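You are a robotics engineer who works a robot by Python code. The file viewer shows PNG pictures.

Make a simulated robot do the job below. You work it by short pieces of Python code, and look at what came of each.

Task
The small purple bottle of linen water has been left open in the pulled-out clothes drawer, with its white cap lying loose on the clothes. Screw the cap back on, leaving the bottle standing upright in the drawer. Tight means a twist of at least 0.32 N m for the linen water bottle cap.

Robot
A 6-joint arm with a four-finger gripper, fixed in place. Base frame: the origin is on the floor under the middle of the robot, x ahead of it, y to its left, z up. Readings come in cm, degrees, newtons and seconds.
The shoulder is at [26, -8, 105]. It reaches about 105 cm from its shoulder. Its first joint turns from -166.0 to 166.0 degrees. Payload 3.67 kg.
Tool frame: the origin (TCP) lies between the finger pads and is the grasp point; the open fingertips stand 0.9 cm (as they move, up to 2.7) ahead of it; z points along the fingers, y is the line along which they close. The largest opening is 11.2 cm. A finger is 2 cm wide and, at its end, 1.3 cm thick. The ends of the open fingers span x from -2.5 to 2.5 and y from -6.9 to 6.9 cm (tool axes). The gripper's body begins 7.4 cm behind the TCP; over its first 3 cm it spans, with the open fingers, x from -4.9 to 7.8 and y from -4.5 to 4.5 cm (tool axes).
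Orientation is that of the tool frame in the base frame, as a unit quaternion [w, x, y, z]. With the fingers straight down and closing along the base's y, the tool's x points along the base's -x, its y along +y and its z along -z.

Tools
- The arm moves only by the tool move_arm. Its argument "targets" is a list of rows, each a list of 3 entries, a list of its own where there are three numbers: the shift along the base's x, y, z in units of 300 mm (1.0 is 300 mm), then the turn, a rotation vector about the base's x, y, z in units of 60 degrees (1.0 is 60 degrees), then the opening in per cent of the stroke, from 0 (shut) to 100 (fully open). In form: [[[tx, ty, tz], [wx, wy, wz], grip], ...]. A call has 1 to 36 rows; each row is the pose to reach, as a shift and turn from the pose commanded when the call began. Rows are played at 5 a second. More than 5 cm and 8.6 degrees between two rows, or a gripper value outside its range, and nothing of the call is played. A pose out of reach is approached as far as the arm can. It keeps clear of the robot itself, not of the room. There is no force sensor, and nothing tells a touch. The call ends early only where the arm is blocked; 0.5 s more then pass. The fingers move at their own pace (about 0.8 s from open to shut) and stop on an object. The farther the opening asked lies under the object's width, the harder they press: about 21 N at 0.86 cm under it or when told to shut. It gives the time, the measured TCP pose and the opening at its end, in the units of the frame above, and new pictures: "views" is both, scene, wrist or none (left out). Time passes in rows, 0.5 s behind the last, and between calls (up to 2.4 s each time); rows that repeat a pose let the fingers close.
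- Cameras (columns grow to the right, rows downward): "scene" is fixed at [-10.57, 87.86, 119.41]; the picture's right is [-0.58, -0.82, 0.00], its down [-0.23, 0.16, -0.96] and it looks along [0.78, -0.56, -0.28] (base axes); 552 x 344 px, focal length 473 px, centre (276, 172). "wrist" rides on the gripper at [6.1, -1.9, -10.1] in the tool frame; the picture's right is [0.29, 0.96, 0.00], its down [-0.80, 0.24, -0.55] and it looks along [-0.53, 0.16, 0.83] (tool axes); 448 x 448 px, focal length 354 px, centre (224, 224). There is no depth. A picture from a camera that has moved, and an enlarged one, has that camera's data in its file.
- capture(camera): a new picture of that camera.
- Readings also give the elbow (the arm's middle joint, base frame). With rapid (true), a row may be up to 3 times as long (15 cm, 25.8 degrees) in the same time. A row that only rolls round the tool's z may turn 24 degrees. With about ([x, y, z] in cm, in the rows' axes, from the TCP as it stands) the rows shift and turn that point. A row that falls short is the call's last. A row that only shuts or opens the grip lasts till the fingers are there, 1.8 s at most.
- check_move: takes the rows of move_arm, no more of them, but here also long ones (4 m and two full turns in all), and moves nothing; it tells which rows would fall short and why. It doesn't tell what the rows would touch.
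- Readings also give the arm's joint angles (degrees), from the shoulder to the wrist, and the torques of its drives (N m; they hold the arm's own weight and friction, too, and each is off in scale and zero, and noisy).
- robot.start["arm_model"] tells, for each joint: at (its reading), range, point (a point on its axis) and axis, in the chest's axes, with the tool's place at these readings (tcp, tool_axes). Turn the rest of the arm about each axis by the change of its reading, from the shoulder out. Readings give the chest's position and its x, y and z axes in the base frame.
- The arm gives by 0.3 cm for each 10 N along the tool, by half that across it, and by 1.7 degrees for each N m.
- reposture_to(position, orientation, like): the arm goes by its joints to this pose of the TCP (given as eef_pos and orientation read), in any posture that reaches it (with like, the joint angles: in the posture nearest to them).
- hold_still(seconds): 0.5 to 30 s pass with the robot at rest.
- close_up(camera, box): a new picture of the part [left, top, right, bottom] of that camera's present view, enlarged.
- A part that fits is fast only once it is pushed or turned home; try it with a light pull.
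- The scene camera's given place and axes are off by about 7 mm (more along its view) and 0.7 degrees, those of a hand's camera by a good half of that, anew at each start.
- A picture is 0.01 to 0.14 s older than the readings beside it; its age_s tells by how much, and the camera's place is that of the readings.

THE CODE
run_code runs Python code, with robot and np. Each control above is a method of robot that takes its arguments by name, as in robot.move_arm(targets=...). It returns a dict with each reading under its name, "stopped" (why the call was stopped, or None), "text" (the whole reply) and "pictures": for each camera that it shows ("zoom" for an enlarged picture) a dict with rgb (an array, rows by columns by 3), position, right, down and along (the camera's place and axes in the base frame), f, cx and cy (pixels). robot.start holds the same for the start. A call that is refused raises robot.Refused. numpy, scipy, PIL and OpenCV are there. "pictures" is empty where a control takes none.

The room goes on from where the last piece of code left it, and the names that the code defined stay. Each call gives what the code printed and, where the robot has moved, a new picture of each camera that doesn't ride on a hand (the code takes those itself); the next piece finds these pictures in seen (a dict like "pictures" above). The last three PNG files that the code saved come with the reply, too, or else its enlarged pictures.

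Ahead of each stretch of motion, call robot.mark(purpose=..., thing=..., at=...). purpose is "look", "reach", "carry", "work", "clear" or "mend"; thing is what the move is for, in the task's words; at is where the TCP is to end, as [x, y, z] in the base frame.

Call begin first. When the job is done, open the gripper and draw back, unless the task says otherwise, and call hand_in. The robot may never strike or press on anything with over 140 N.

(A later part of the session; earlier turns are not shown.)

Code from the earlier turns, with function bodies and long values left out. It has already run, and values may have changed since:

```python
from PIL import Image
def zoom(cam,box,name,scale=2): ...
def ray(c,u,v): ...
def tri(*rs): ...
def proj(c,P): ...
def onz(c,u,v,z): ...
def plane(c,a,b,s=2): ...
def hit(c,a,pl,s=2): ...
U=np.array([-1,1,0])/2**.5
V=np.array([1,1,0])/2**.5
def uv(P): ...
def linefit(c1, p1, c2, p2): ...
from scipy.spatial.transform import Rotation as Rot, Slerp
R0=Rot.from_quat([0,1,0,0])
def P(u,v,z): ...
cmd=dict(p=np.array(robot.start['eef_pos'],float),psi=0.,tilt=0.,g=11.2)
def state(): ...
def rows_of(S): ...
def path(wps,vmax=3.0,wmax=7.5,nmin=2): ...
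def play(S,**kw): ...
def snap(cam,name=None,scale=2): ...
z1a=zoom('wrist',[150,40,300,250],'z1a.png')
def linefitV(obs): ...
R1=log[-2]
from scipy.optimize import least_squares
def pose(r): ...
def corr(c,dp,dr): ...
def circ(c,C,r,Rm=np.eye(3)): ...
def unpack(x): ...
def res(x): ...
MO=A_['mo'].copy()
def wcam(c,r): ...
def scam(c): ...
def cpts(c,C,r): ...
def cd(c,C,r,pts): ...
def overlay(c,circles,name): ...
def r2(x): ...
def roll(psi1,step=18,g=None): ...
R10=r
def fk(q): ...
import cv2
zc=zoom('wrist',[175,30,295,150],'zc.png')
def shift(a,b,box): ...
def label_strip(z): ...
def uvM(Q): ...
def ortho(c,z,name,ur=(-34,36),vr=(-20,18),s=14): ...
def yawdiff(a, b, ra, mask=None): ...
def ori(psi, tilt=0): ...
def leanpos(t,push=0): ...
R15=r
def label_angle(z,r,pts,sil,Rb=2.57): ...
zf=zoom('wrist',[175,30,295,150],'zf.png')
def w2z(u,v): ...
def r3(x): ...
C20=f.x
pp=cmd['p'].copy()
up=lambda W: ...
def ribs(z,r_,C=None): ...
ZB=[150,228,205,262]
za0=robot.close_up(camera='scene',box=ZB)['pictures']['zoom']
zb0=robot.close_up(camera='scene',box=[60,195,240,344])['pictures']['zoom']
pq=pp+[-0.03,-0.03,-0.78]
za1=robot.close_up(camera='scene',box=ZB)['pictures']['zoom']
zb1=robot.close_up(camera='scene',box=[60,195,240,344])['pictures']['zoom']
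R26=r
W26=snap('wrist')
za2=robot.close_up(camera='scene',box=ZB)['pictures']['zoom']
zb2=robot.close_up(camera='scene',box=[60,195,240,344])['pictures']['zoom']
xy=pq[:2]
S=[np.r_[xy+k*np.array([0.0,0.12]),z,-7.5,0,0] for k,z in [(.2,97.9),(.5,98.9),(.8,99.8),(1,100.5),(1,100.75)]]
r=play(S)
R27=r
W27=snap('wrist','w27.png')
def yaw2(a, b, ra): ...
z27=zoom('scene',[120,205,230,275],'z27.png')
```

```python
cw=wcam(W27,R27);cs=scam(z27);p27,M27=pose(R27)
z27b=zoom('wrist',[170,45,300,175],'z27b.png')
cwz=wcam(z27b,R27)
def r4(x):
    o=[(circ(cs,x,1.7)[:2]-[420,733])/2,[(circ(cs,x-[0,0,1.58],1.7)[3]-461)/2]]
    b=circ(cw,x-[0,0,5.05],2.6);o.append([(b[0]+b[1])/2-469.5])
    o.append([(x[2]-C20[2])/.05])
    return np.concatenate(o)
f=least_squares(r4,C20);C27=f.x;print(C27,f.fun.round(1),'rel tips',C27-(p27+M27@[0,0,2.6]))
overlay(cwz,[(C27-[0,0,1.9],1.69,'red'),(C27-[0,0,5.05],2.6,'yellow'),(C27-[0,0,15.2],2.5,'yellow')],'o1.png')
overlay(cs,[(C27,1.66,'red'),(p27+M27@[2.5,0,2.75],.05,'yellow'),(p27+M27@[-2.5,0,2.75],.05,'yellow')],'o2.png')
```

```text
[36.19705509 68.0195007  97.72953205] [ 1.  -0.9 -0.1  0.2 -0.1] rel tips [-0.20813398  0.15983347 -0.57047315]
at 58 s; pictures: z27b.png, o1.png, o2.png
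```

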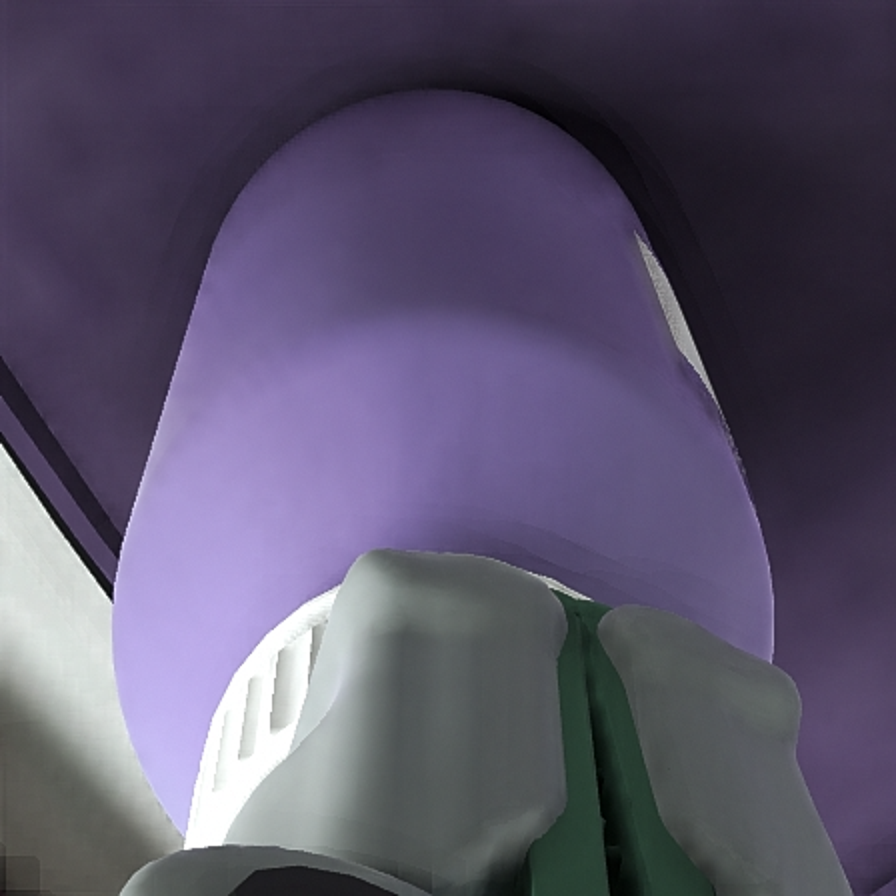

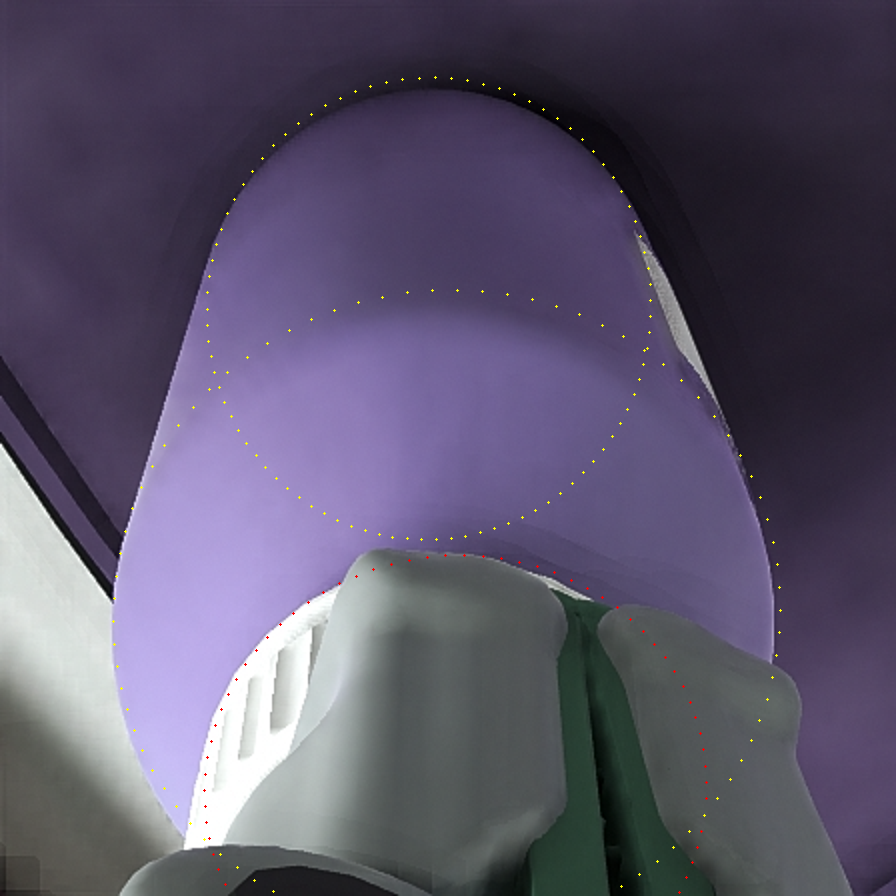

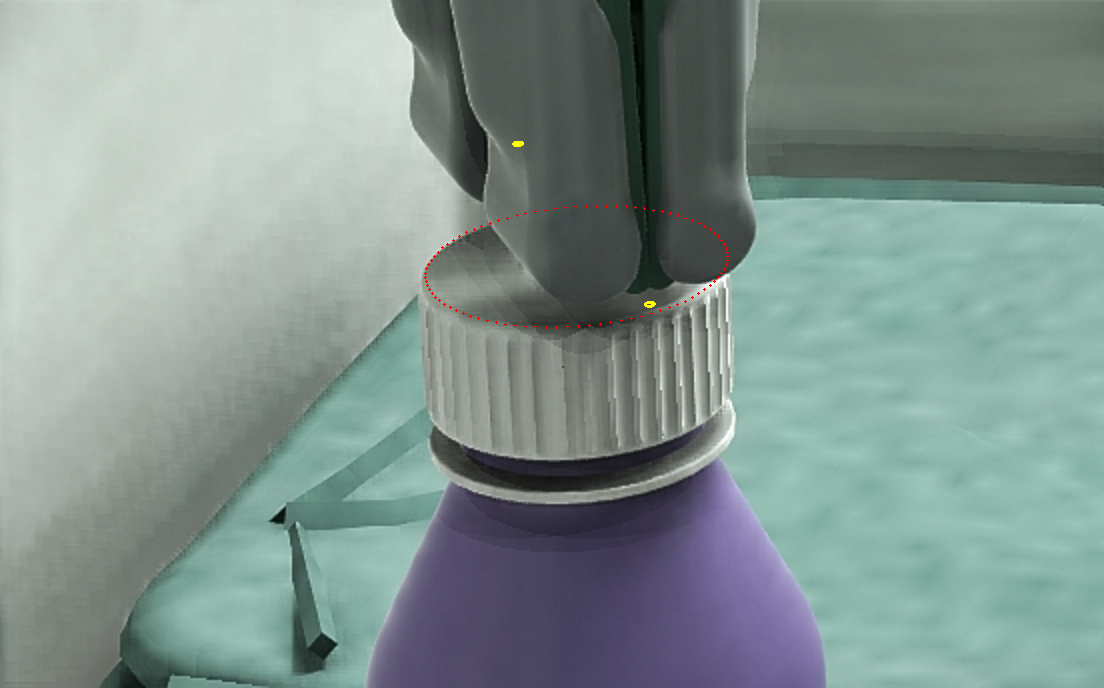

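```python
def ori(psi,tilt=0):  # now: small turn about the base's x, against the sag under the push
    return Rot.from_rotvec([tilt,0,0],degrees=True)*Rot.from_euler('z',psi,degrees=True)*R0
robot.mark(purpose='work',thing='white cap',at=[36.28,67.92,100.1])
x1=cmd['p'][:2]+[-0.16,0.06];x2=x1+[-0.06,-0.03];a=cmd['psi']
S=[np.r_[cmd['p'],a,0,1.3],np.r_[x1,100.45,a,0,1.3]]+[np.r_[x1+(x2-x1)*k,z,a,-0.8*k,1.3] for k,z in [(.1,100.0),(.3,99.4),(.52,98.75),(.75,98.1),(.92,97.6),(1,97.35)]]
r=play(S);R28=r
za3=robot.close_up(camera='scene',box=ZB)['pictures']['zoom'];zb3=robot.close_up(camera='scene',box=[60,195,240,344])['pictures']['zoom']
W28=snap('wrist','w28.png')
ok=r['stopped'] is None and abs(r['eef_pos'][2]-100.1)<0.25 and 0.6<r['gripper_width']<1.7
if ok:
    pq=cmd['p'].copy()
    r=play([np.r_[pq,a-d,-0.8,1.3] for d in (1.5,4,6.5,8,8)]);R29=r
    W29=snap('wrist')
    za4=robot.close_up(camera='scene',box=ZB)['pictures']['zoom'];zb4=robot.close_up(camera='scene',box=[60,195,240,344])['pictures']['zoom']
    Image.fromarray(np.vstack([za3['rgb'],za4['rgb']])).resize((1104,1376),Image.BICUBIC).save('ab.png')
    print('label',shift(zb3,zb4,(325,240,360,335)),'outline',shift(zb3,zb4,(385,190,415,280)),'ribs',shift(za3,za4,(215,190,300,235)),'ring',shift(za3,za4,(150,245,380,290)))
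else: Image.fromarray(za3['rgb']).save('ab.png')
```

```text
t 60.9 stopped None pos [36.16, 67.82, 100.28] uv [  7.8   -3.03 100.28] err [-0.21 -0.26  2.93] rot err [ 1.25 -0.14  0.28] w 1.29
 q [-87.6, 58.9, 0.0, 36.6, -0.2, 84.2, 95.0] tau [0.91, 2.31, 0.6, 13.23, 2.45, -0.18, 0.07]
t 62.0 stopped None pos [36.15, 67.8, 100.28] uv [  7.8   -3.05 100.28] err [-0.22 -0.28  2.93] rot err [ 0.88 -0.24  0.91] w 1.29
 q [-87.6, 59.1, 0.0, 36.2, -0.2, 84.7, 102.2] tau [1.67, 2.27, 0.26, 12.46, 2.13, -0.05, 0.43]
label [-2.88 -0.85  1.  ] outline [1.18 0.07 1.  ] ribs [-12.    -5.36   0.93] ring [ 6.06 -1.18  0.99]
at 62 s; pictures: scene, w28.png, ab.png
```

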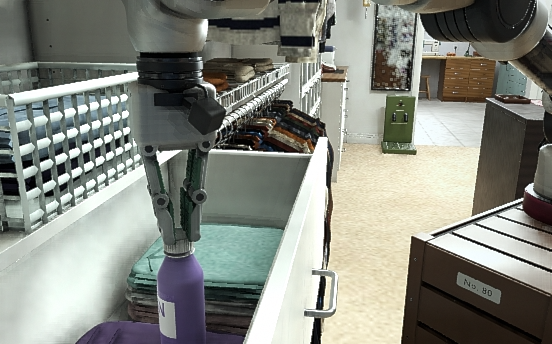

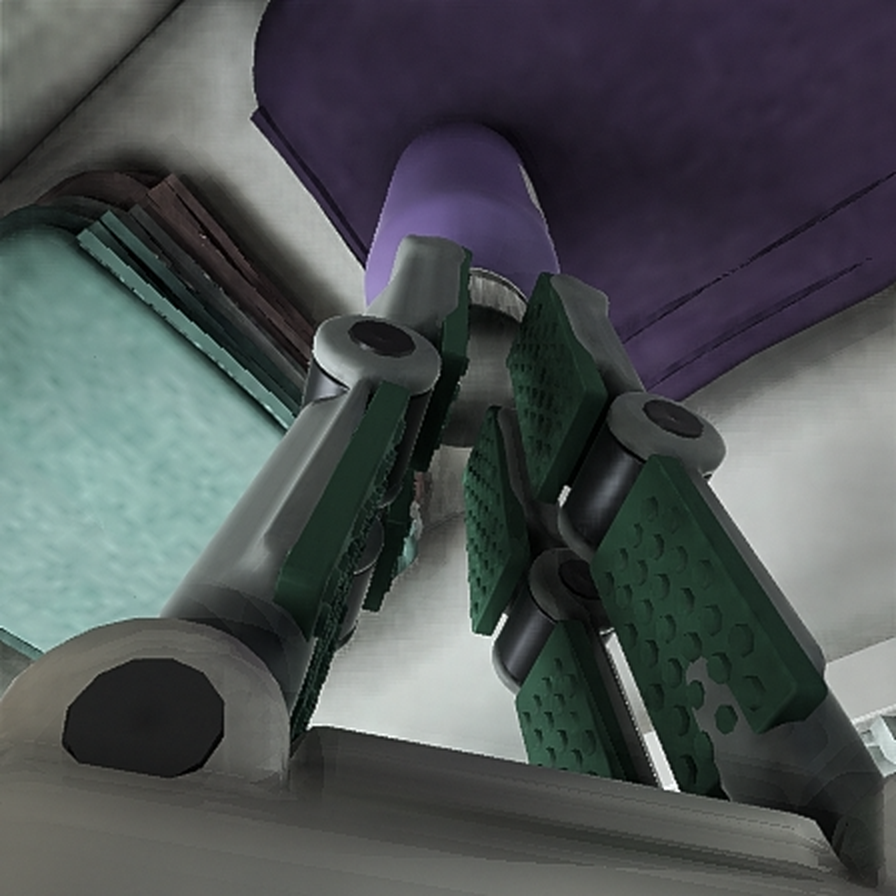

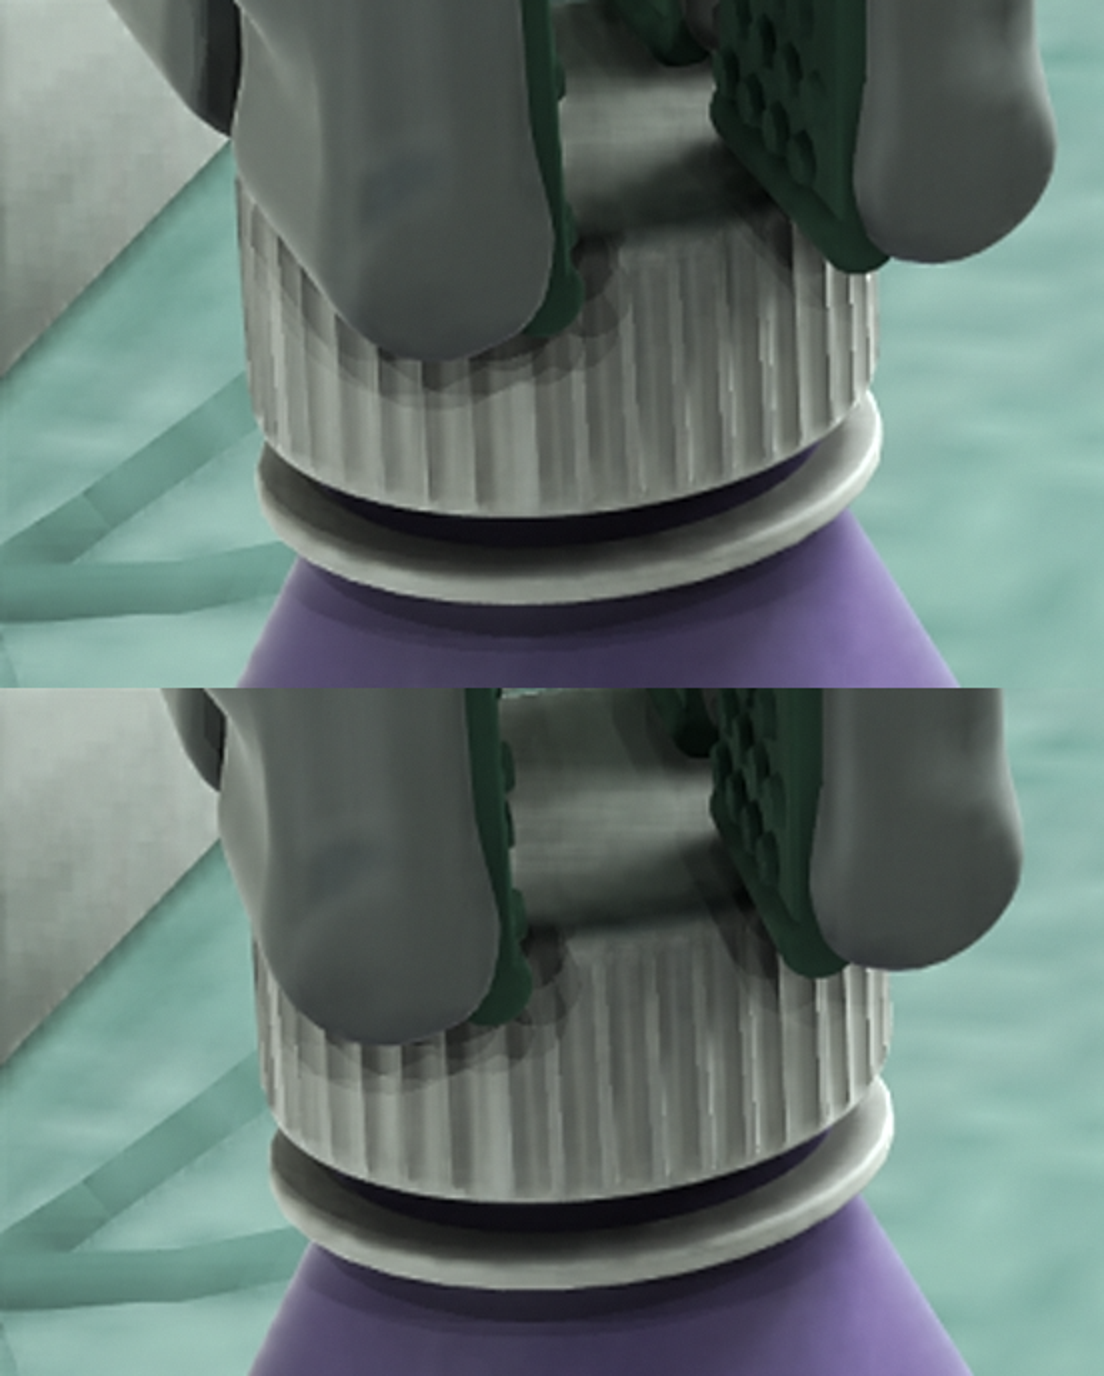

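```python
robot.mark(purpose='clear',thing='white cap',at=[36.2,67.9,100.9])
a=cmd['psi'];xy=cmd['p'][:2].copy()
S=[np.r_[xy+k*np.array([0.03,0.04]),z,a,-0.8*(1-k),1.3] for k,z in [(.2,98.0),(.5,99.0),(.8,99.9),(1,100.6),(1,100.85)]]
r=play(S);R30=r
W30=snap('wrist');print('spring',yaw2(W29,W30,R29))
z30=zoom('scene',[120,205,230,275],'z30.png');z30b=zoom('wrist',[170,45,300,215],'z30b.png')
```

```text
t 63.4 stopped None pos [36.15, 68.07, 101.21] uv [  7.99  -2.86 101.21] err [-0.25 -0.05  0.36] rot err [-0.11  0.02 -0.01] w 1.29
 q [-87.6, 58.9, 0.0, 34.8, 0.0, 86.3, 103.0] tau [0.95, -27.03, 0.5, -16.63, -0.94, -0.1, 0.11]
spring (array([-0.46,  0.16, -0.83, -0.08,  0.21,  0.84]), 192, np.float64(0.41))
at 63 s; pictures: scene, z30.png, z30b.png
```

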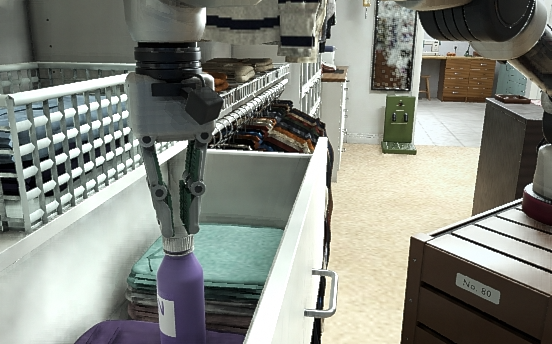

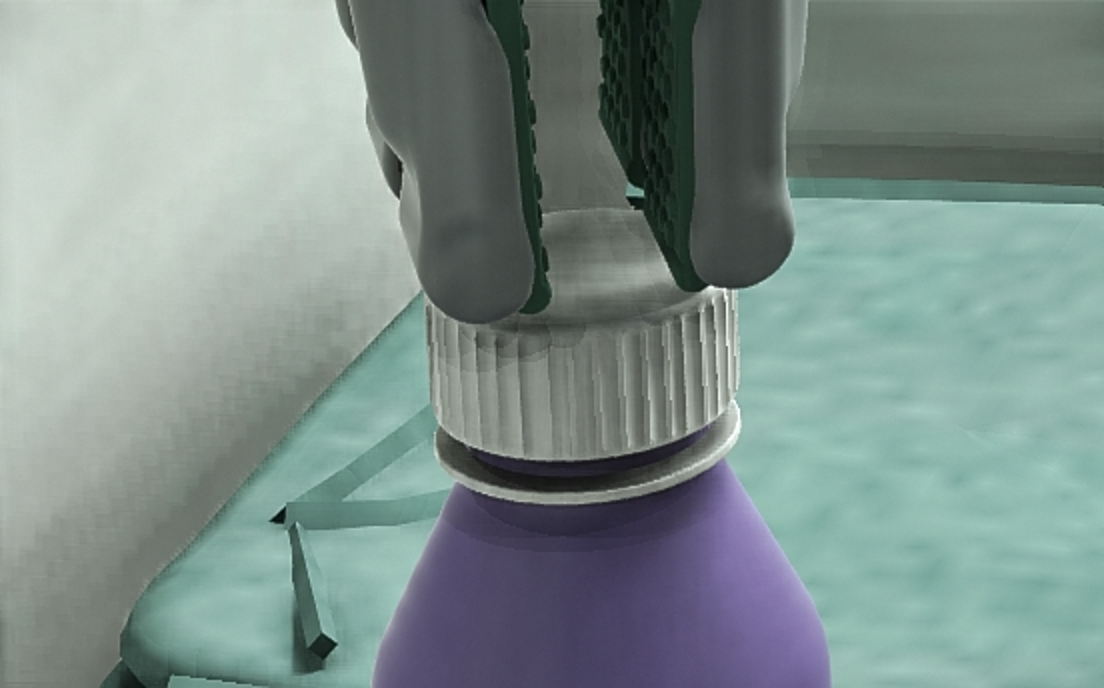

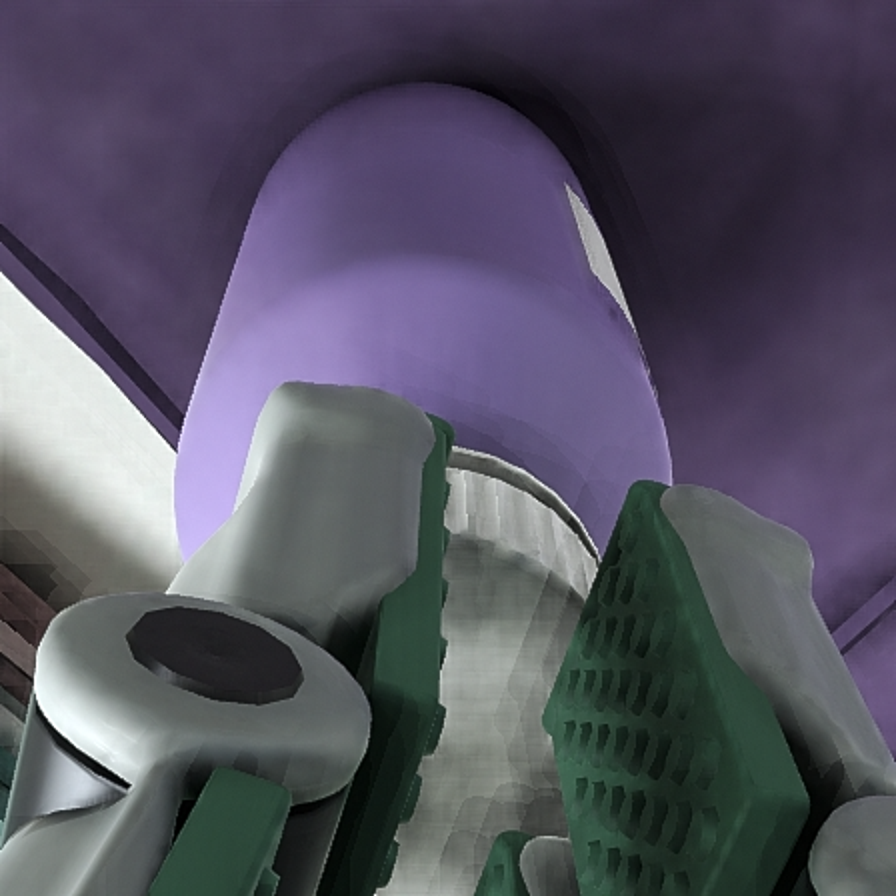

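```python
robot.mark(purpose='reach',thing='linen water bottle',at=[36.17,67.97,99.1])
c0=cmd['p'].copy();gx=np.array([36.39,68.10])
S=[np.r_[c0,a,0,4.8] for a in (-5,15,37,57)]+[np.r_[gx,z,a,0,4.8] for z,a in [(100.7,65),(100.3,73),(99.7,81),(99.15,88),(98.85,93),(98.8,95)]]+[np.r_[gx,98.8,95,0,0]]
r=play(S);R31=r
z31=zoom('scene',[120,205,230,275],'z31.png')
if r['stopped'] is None and 3.0<r['gripper_width']<3.4:
    slot=(MO+0.1*U-0.3*V)[:2]-[-0.2,-0.15]
    robot.mark(purpose='carry',thing='linen water bottle',at=[43.6,63.9,93.8])
    S=path([(np.r_[gx,100.0],90,0,0),(np.r_[(gx+slot)/2,100.6],57,0,0),(np.r_[slot,100.0],22,0,0)],vmax=1.6,wmax=8)
    print(len(S));r=play(S);R32=r
    W32=snap('wrist','w32.png')
    z32=zoom('wrist',[150,10,310,170],'z32.png')
```

```text
t 66.7 stopped None pos [36.18, 67.84, 98.96] uv [ 7.8  -3.   98.96] err [-0.21 -0.26  0.16] rot err [-0.1   0.4   0.35] w 3.2
 q [-87.5, 58.9, 0.0, 38.0, 0.4, 83.1, -7.8] tau [1.53, -27.42, -0.12, -17.23, -0.97, -0.09, 0.01]
12
t 69.5 stopped None pos [43.51, 63.96, 100.19] uv [ -0.12  -0.56 100.19] err [-0.22 -0.07  0.19] rot err [ 0.25 -0.07  0.01] w 3.2
 q [-81.8, 51.7, 0.0, 50.6, 0.0, 77.3, 59.8] tau [1.09, -26.49, 0.47, -17.01, -0.97, -0.29, 0.09]
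at 70 s; pictures: scene, z31.png, w32.png, z32.png
```

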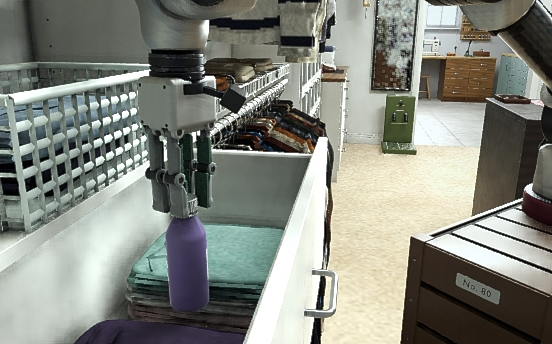

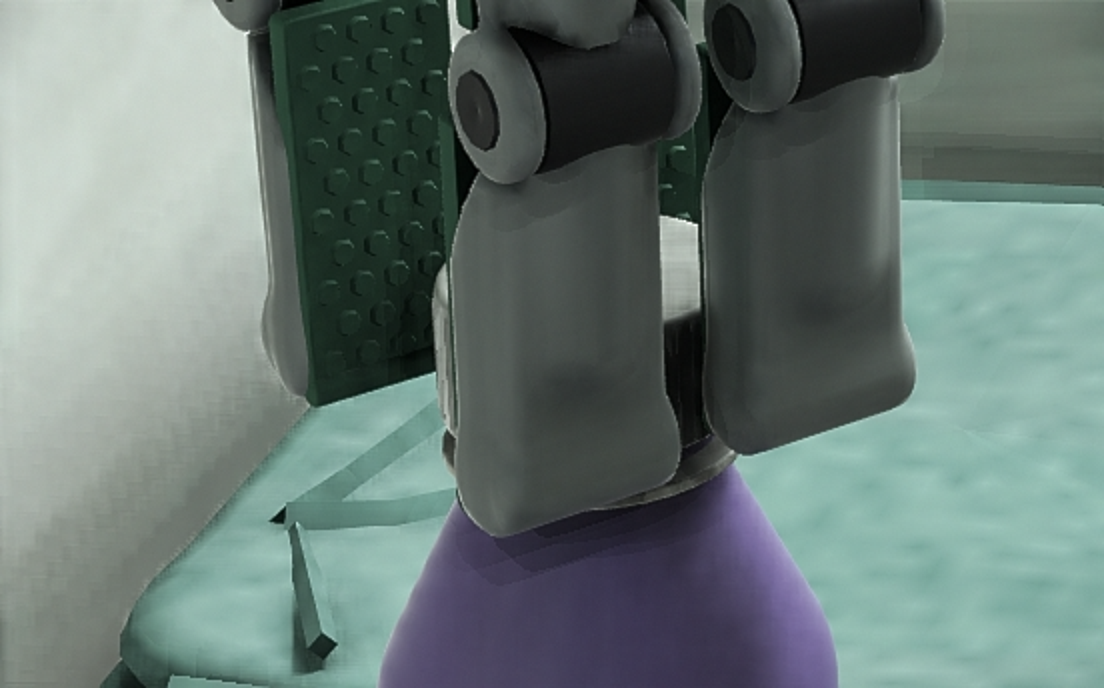

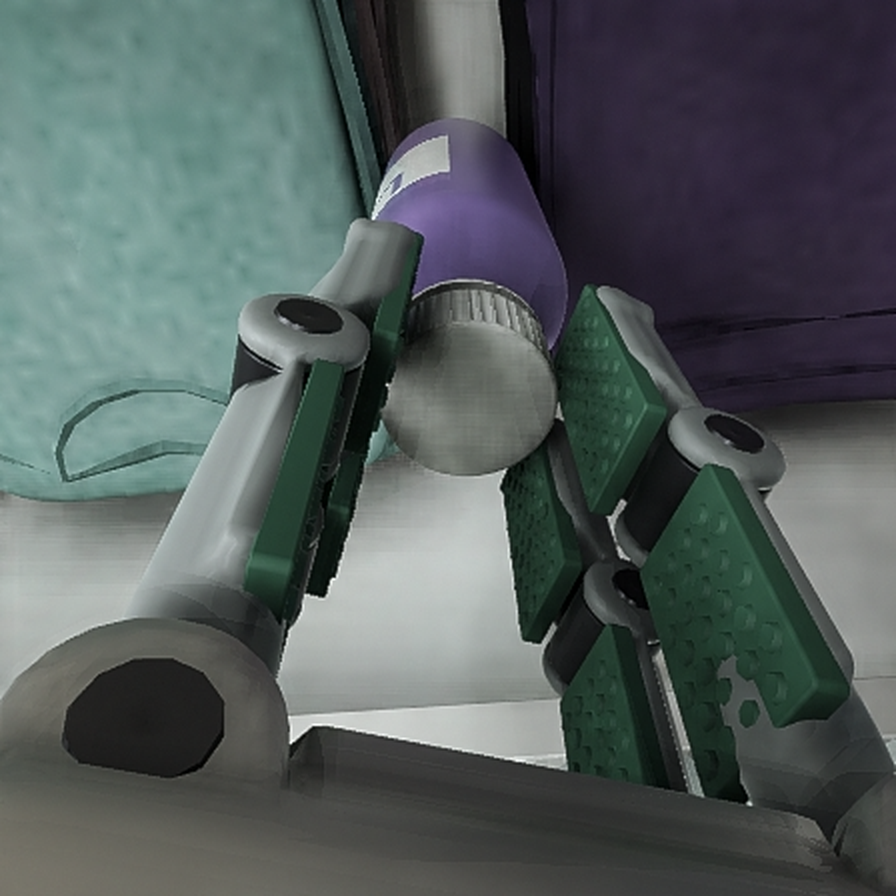

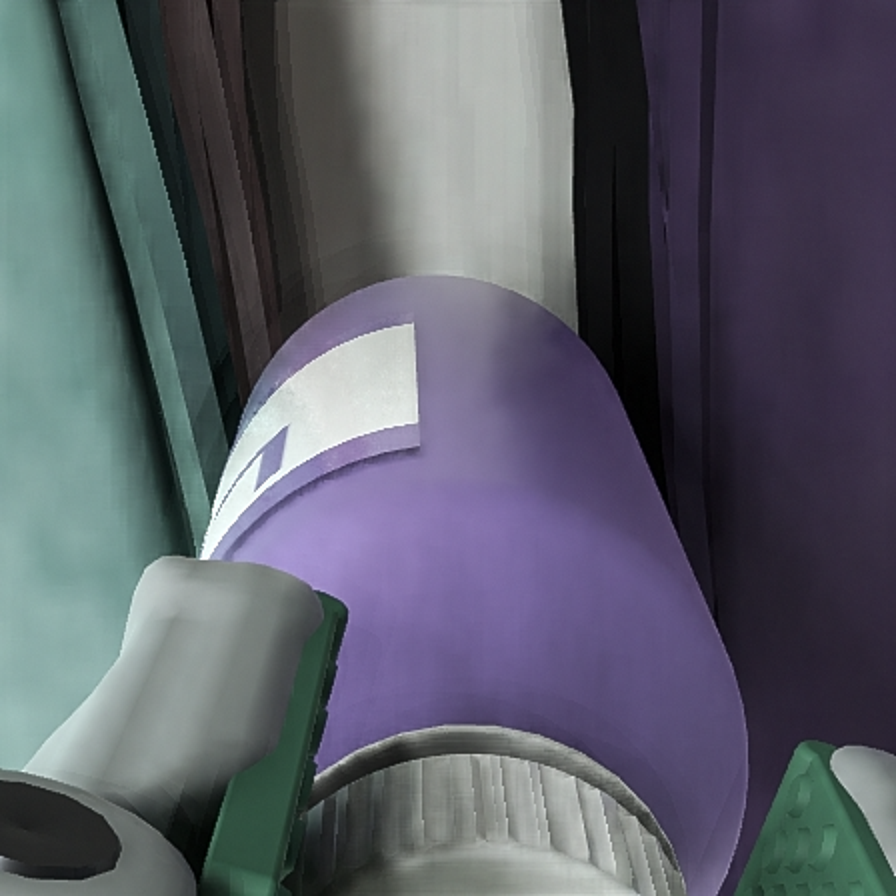

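```python
cz=wcam(z32,R32);p32,M32=pose(R32)
zb_=p32[2]-16.7
f=least_squares(lambda x:cd(cz,np.r_[x,zb_],2.5,[(430,274),(340,299),(520,293),(285,345),(580,340)]),p32[:2],diff_step=1e-5);print('foot',uvM(np.r_[f.x,zb_]),f.fun.round(1),'tcp',uvM(p32))
for z,pts in [(77,[(563,10),(577,300)]),(81.8,[(640,10),(668,400)]),(77.5,[(243,50),(280,330)]),(85,[(120,10),(228,440)])]: print(z,[uvM(onz(cz,a/2,b/2,z)) for a,b in pts])
cz=wcam(z1a,R1)
for z,pts in [(77,[(594,90),(545,385)]),(81.8,[(633,107),(597,420)]),(77.5,[(416,35),(378,330)]),(85,[(345,70),(350,450)])]: print('before',z,[uvM(onz(cz,a/2,b/2,z)) for a,b in pts])
z32s=zoom('scene',[120,195,260,344],'z32s.png')
```

```text
foot [ 0.14 -0.59 83.49] [ 1.3  0.3 -0.2 -1.3 -1. ] tcp [  0.17  -0.25 100.19]
77 [array([ 2.56, -5.3 , 77.  ]), array([ 2.49, -1.42, 77.  ])]
81.8 [array([ 3.24, -5.47, 81.8 ]), array([ 3.38, -0.87, 81.8 ])]
77.5 [array([-2.06, -5.36, 77.5 ]), array([-2.1 , -1.61, 77.5 ])]
85 [array([-2.69, -6.33, 85.  ]), array([-2.27, -1.74, 85.  ])]
before 77 [array([ 2.51, -8.46, 77.  ]), array([ 2.49, -1.06, 77.  ])]
before 81.8 [array([ 2.93, -9.18, 81.8 ]), array([ 3.4 , -2.22, 81.8 ])]
before 77.5 [array([-1.83, -9.23, 77.5 ]), array([-2.08, -2.19, 77.5 ])]
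before 85 [array([-2.98, -9.83, 85.  ]), array([-2.28, -2.16, 85.  ])]
at 70 s; pictures: z32s.png
```

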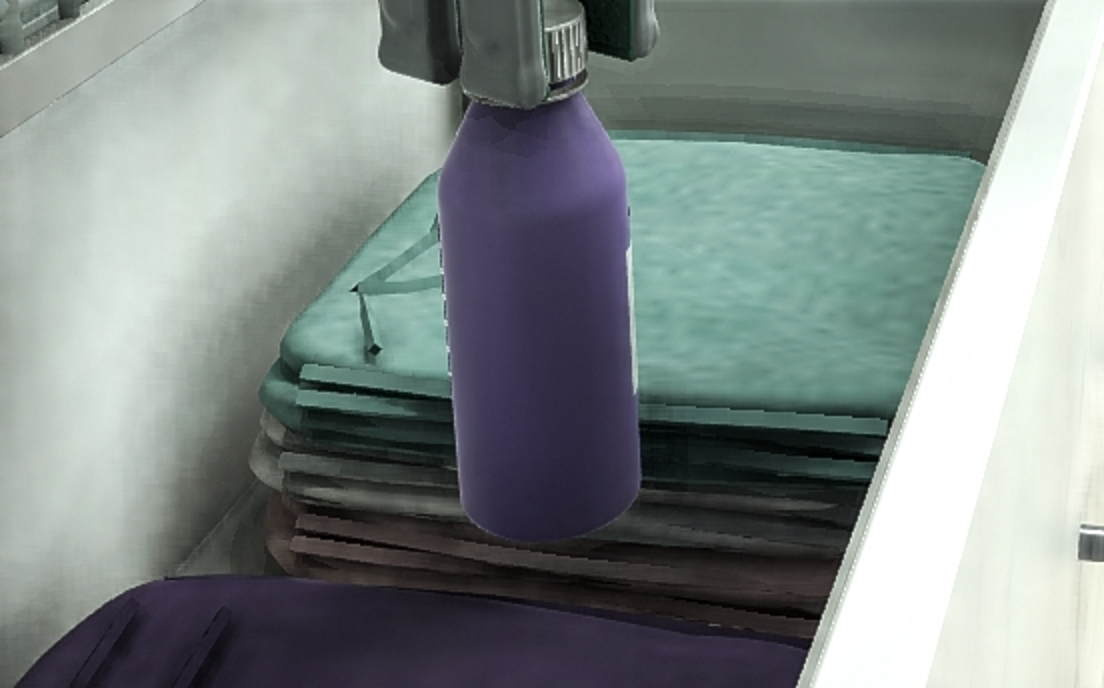

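```python
robot.mark(purpose='carry',thing='linen water bottle',at=[43.65,63.92,93.7])
xy=cmd['p'][:2]+(-0.1*U+0.08*V)[:2]
r=play([np.r_[xy,z,22,0,0] for z in (99.5,98.7,97.9,97.3)])
if r['stopped'] is None and r['eef_pos'][2]-97.3<0.55:
    r=play([np.r_[xy,z,22,0,0] for z in (96.6,95.4,94.4,93.7,93.38)])
R33=r
W33=snap('wrist','w33.png')
z33=zoom('scene',[130,235,250,335],'z33.png')
```

```text
t 70.8 stopped None pos [43.68, 63.7, 97.54] uv [-0.43 -0.62 97.54] err [-0.17 -0.31  0.24] rot err [0.   0.   0.15] w 3.2
 q [-81.5, 52.5, 0.0, 53.1, 0.0, 74.3, 59.5] tau [0.41, -26.87, 0.89, -17.24, -1.08, -0.24, 0.12]
t 72.0 stopped None pos [43.43, 64.12, 95.37] uv [ 5.000e-02 -5.000e-01  9.537e+01] err [-0.42  0.11  1.99] rot err [0.67 0.13 0.01] w 3.2
 q [-81.7, 53.6, 0.0, 54.2, 0.2, 71.5, 59.5] tau [8.06, -6.67, 0.38, 3.93, -0.45, 0.47, 0.05]
at 72 s; pictures: scene, w33.png, z33.png
```

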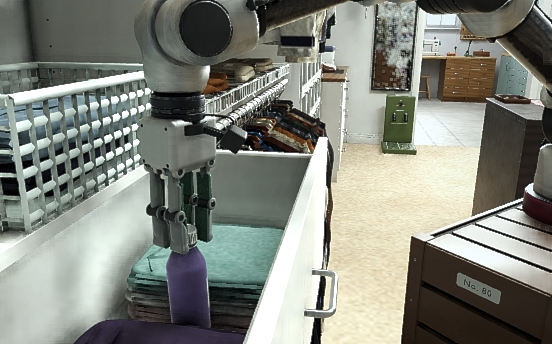

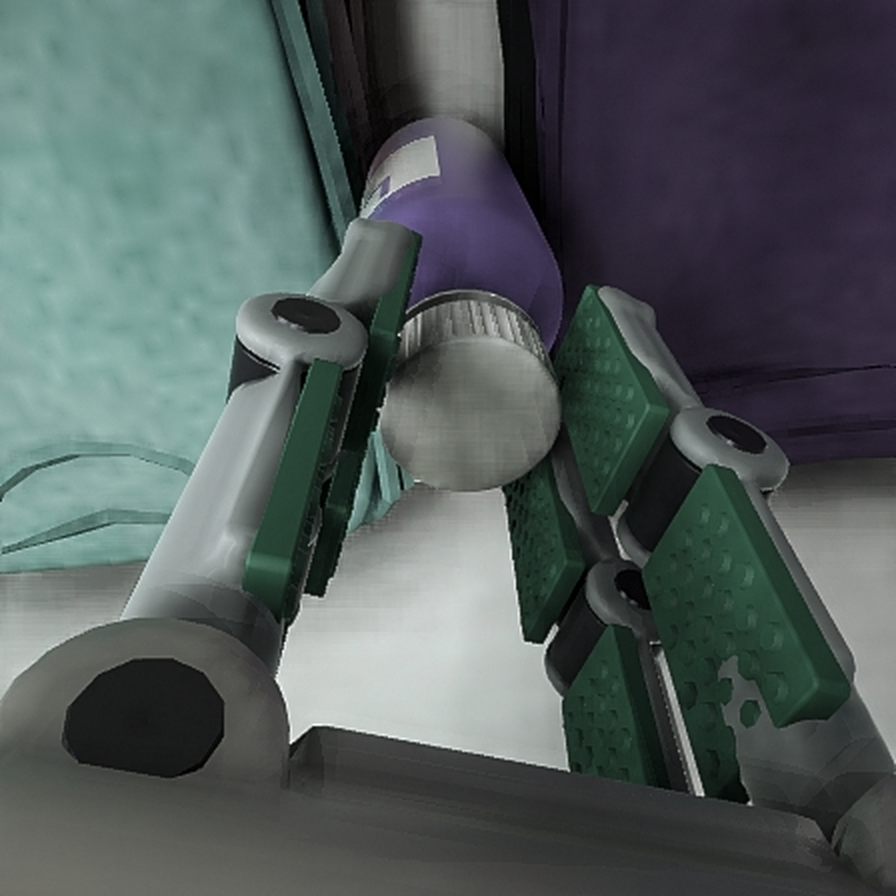

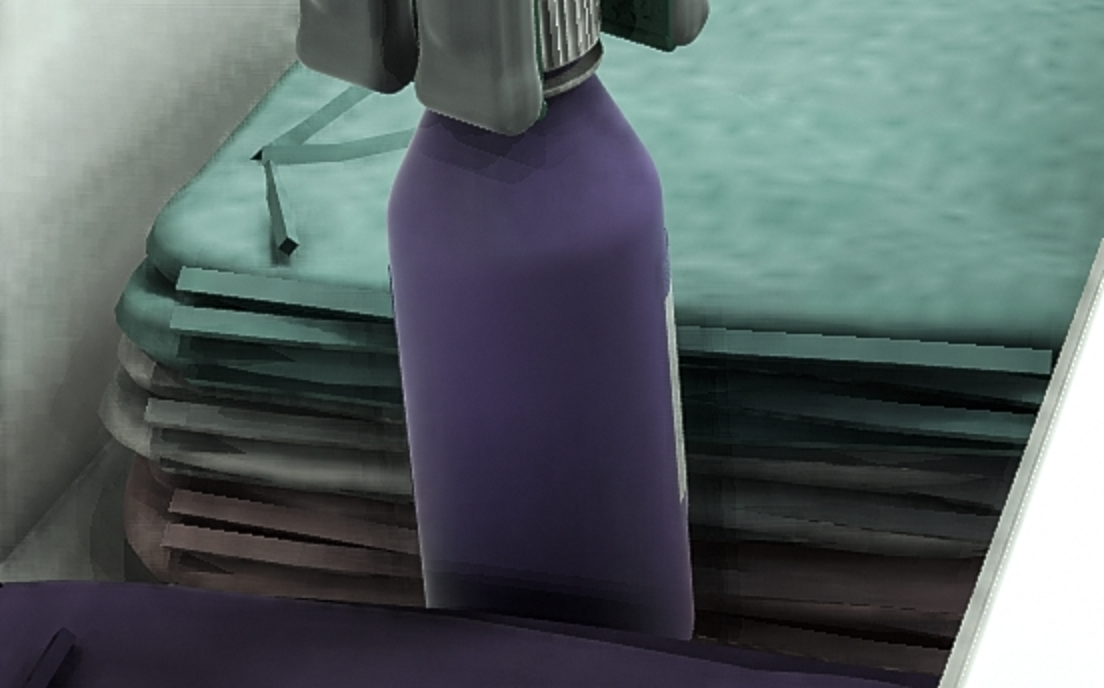

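```python
robot.mark(purpose='mend',thing='linen water bottle',at=[43.4,64.2,96.0])
xy=cmd['p'][:2].copy();xy2=xy+0.45*U[:2]
r=play([np.r_[xy,94.4,22,0,0],np.r_[(xy+xy2)/2,95.4,22,0,0],np.r_[xy2,95.85,22,0,0]]);R34=r
W34=snap('wrist','w34.png')
z34=zoom('wrist',[150,10,310,170],'z34.png')
z34s=zoom('scene',[130,225,250,335],'z34s.png')
```

```text
t 72.9 stopped None pos [43.45, 64.11, 95.93] uv [ 2.000e-02 -5.000e-01  9.593e+01] err [-0.09 -0.22  0.08] rot err [-0.27  0.18  0.15] w 3.2
 q [-81.9, 53.5, 0.0, 53.4, 0.0, 73.0, 59.8] tau [0.67, -26.71, 0.78, -17.7, -0.87, -0.08, 0.09]
at 73 s; pictures: scene, w34.png, z34.png, z34s.png
```

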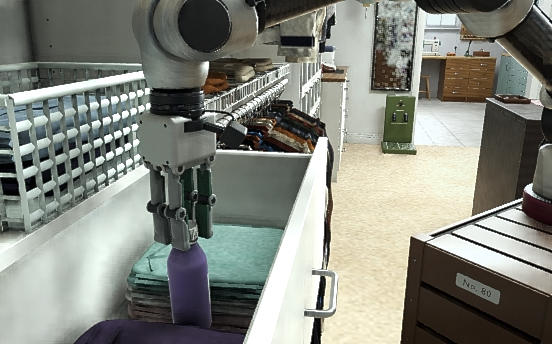

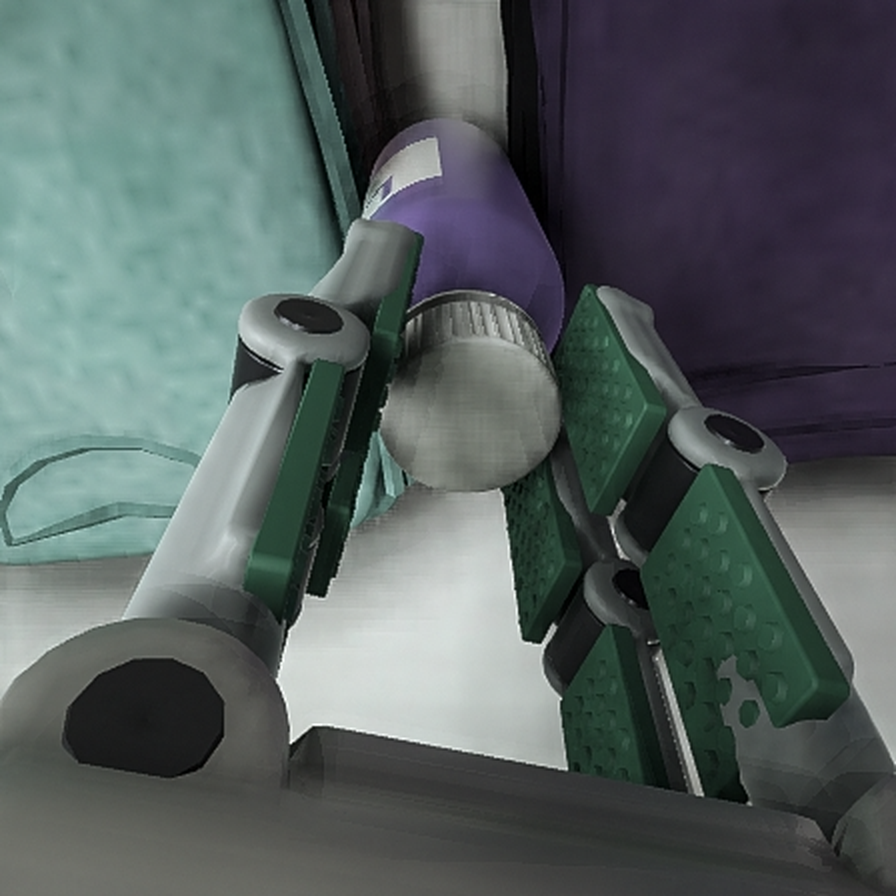

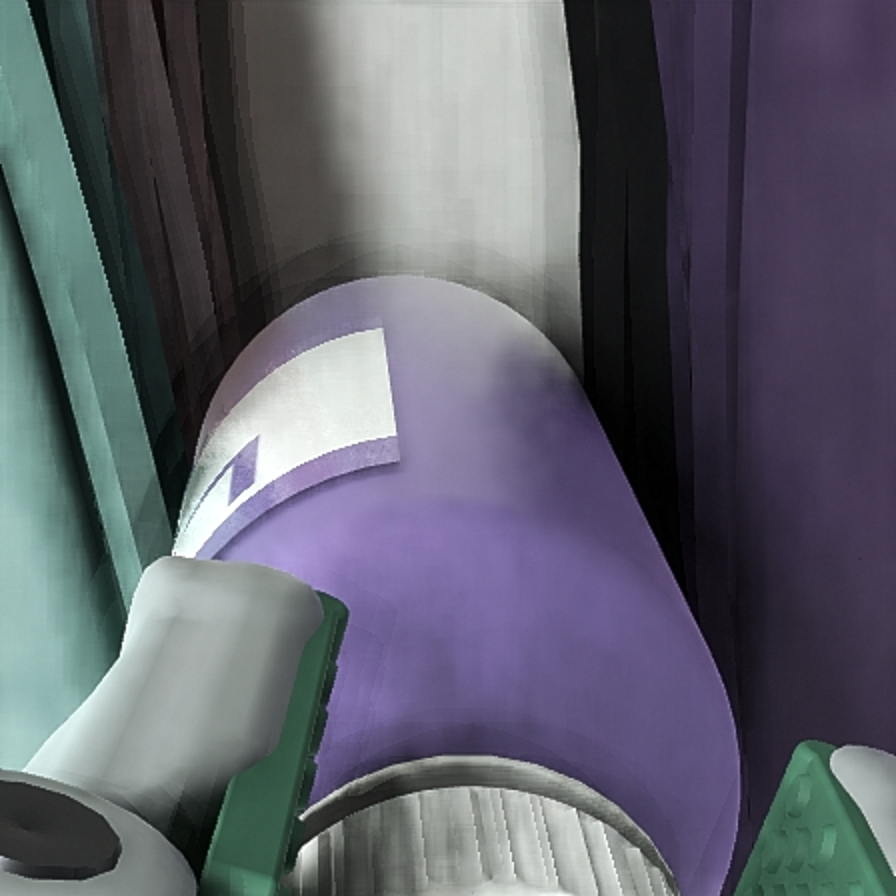

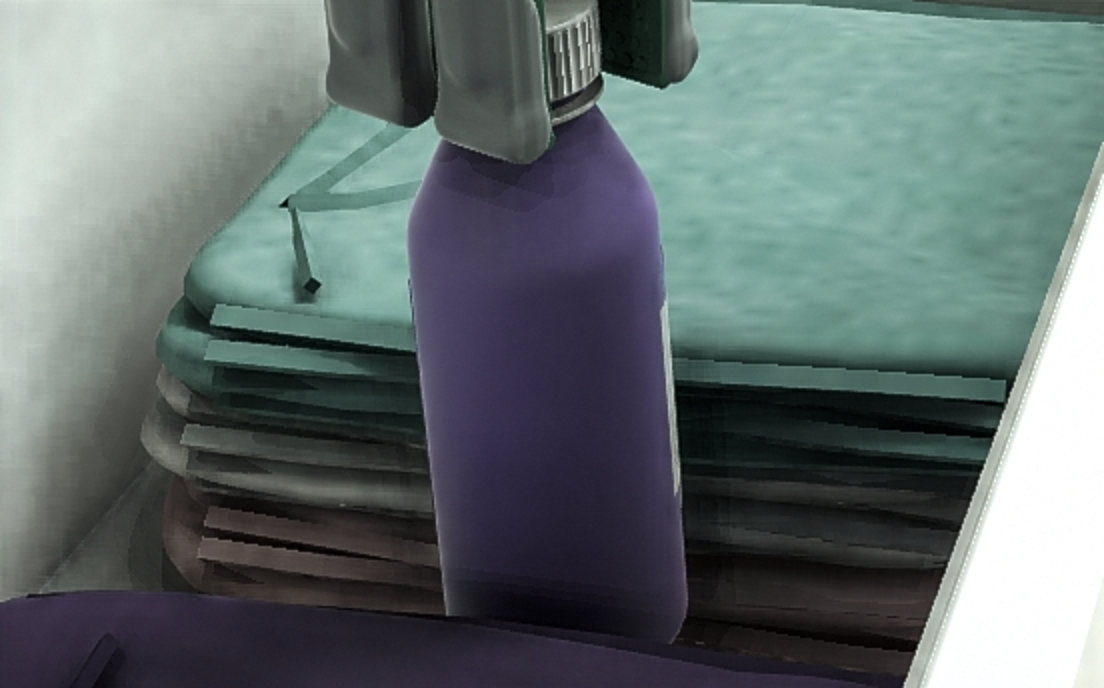

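```python
cz=wcam(z34,R34);p34,M34=pose(R34)
zb_=p34[2]-16.35
f=least_squares(lambda x:cd(cz,np.r_[x,zb_],2.5,[(400,275),(300,301),(490,295),(235,358),(555,345)]),p34[:2],diff_step=1e-5);foot=np.r_[f.x,zb_];print('foot',uvM(foot),f.fun.round(1),'tcp',uvM(p34))
capc=p34+M34@[0,0,1.8];d=capc-foot;d/=np.linalg.norm(d)
fix=np.cross(d,[0,0,1]);print('turn to plumb',np.degrees(fix).round(2),'about U,V',np.degrees(fix@U),np.degrees(fix@V))
# where the foot stood in the gap earlier
for z_,r_,pts,dz in [(zf,R15,[(420,225),(300,257),(540,255),(630,345)],16.9),(zc,R10,[(415,245),(280,282),(540,280),(200,352)],16.4)]:
    c_=wcam(z_,r_);p_=pose(r_)[0];g_=least_squares(lambda x:cd(c_,np.r_[x,p_[2]-dz],2.5,pts),p_[:2],diff_step=1e-5);print(uvM(np.r_[g_.x,p_[2]-dz]),g_.fun.round(1))
for z,pts in [(77,[(566,10),(582,340)]),(77.5,[(200,50),(225,300)])]: print(z,[uvM(onz(cz,a/2,b/2,z)) for a,b in pts])
```

```text
foot [-0.18 -0.67 79.58] [ 3.7  1.1  0.4 -4.4 -4.2] tcp [ 0.32 -0.19 95.93]
turn to plumb [ 2.69  0.07 -0.  ] about U,V -1.8500120149701293 1.9556912938938205
[ 4.000e-02 -2.000e-01  7.709e+01] [-1.   1.9 -2.1  2.3]
[ 0.09 -0.   77.  ] [ 0.4  1.4 -0.9 -1.5]
77 [array([ 2.45, -5.53, 77.  ]), array([ 2.4 , -1.64, 77.  ])]
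77.5 [array([-2.15, -5.64, 77.5 ]), array([-2.31, -2.75, 77.5 ])]
at 73 s; pictures: none, as the robot has not moved
```

```python
robot.mark(purpose='mend',thing='linen water bottle',at=[43.57,64.0,93.35])
xy=cmd['p'][:2]-0.17*U[:2]
r=play([np.r_[xy,95.85,22,1.6,0],np.r_[xy,95.7,22,2.55,0],np.r_[xy,95.2,22,2.55,0],np.r_[xy,94.8,22,2.55,0],np.r_[xy,94.5,22,2.55,0]])
if r['stopped'] is None and r['eef_pos'][2]-94.5<0.5:
    r=play([np.r_[xy,z,22,2.55,0] for z in (94.0,93.4,93.0)])
R35=r
W35=snap('wrist','w35.png')
z35=zoom('wrist',[150,10,310,170],'z35.png')
z35s=zoom('scene',[130,235,250,335],'z35s.png')
```

```text
t 74.3 stopped None pos [43.5, 64.02, 94.61] uv [-7.000e-02 -5.200e-01  9.461e+01] err [-0.16 -0.19  0.11] rot err [-0.21 -0.02  0.15] w 3.2
 q [-81.6, 52.3, 0.0, 58.0, 0.4, 67.4, 59.4] tau [0.94, -26.76, 0.03, -16.46, -0.88, -0.31, 0.07]
t 75.2 stopped None pos [43.41, 64.02, 93.37] uv [-1.000e-02 -5.900e-01  9.337e+01] err [-0.25 -0.19  0.37] rot err [-0.21 -0.02  0.15] w 3.2
 q [-81.7, 53.0, 0.0, 58.5, 0.4, 66.2, 59.5] tau [1.77, -25.7, 0.86, -16.12, -0.79, -0.31, 0.13]
at 75 s; pictures: scene, w35.png, z35.png, z35s.png
```

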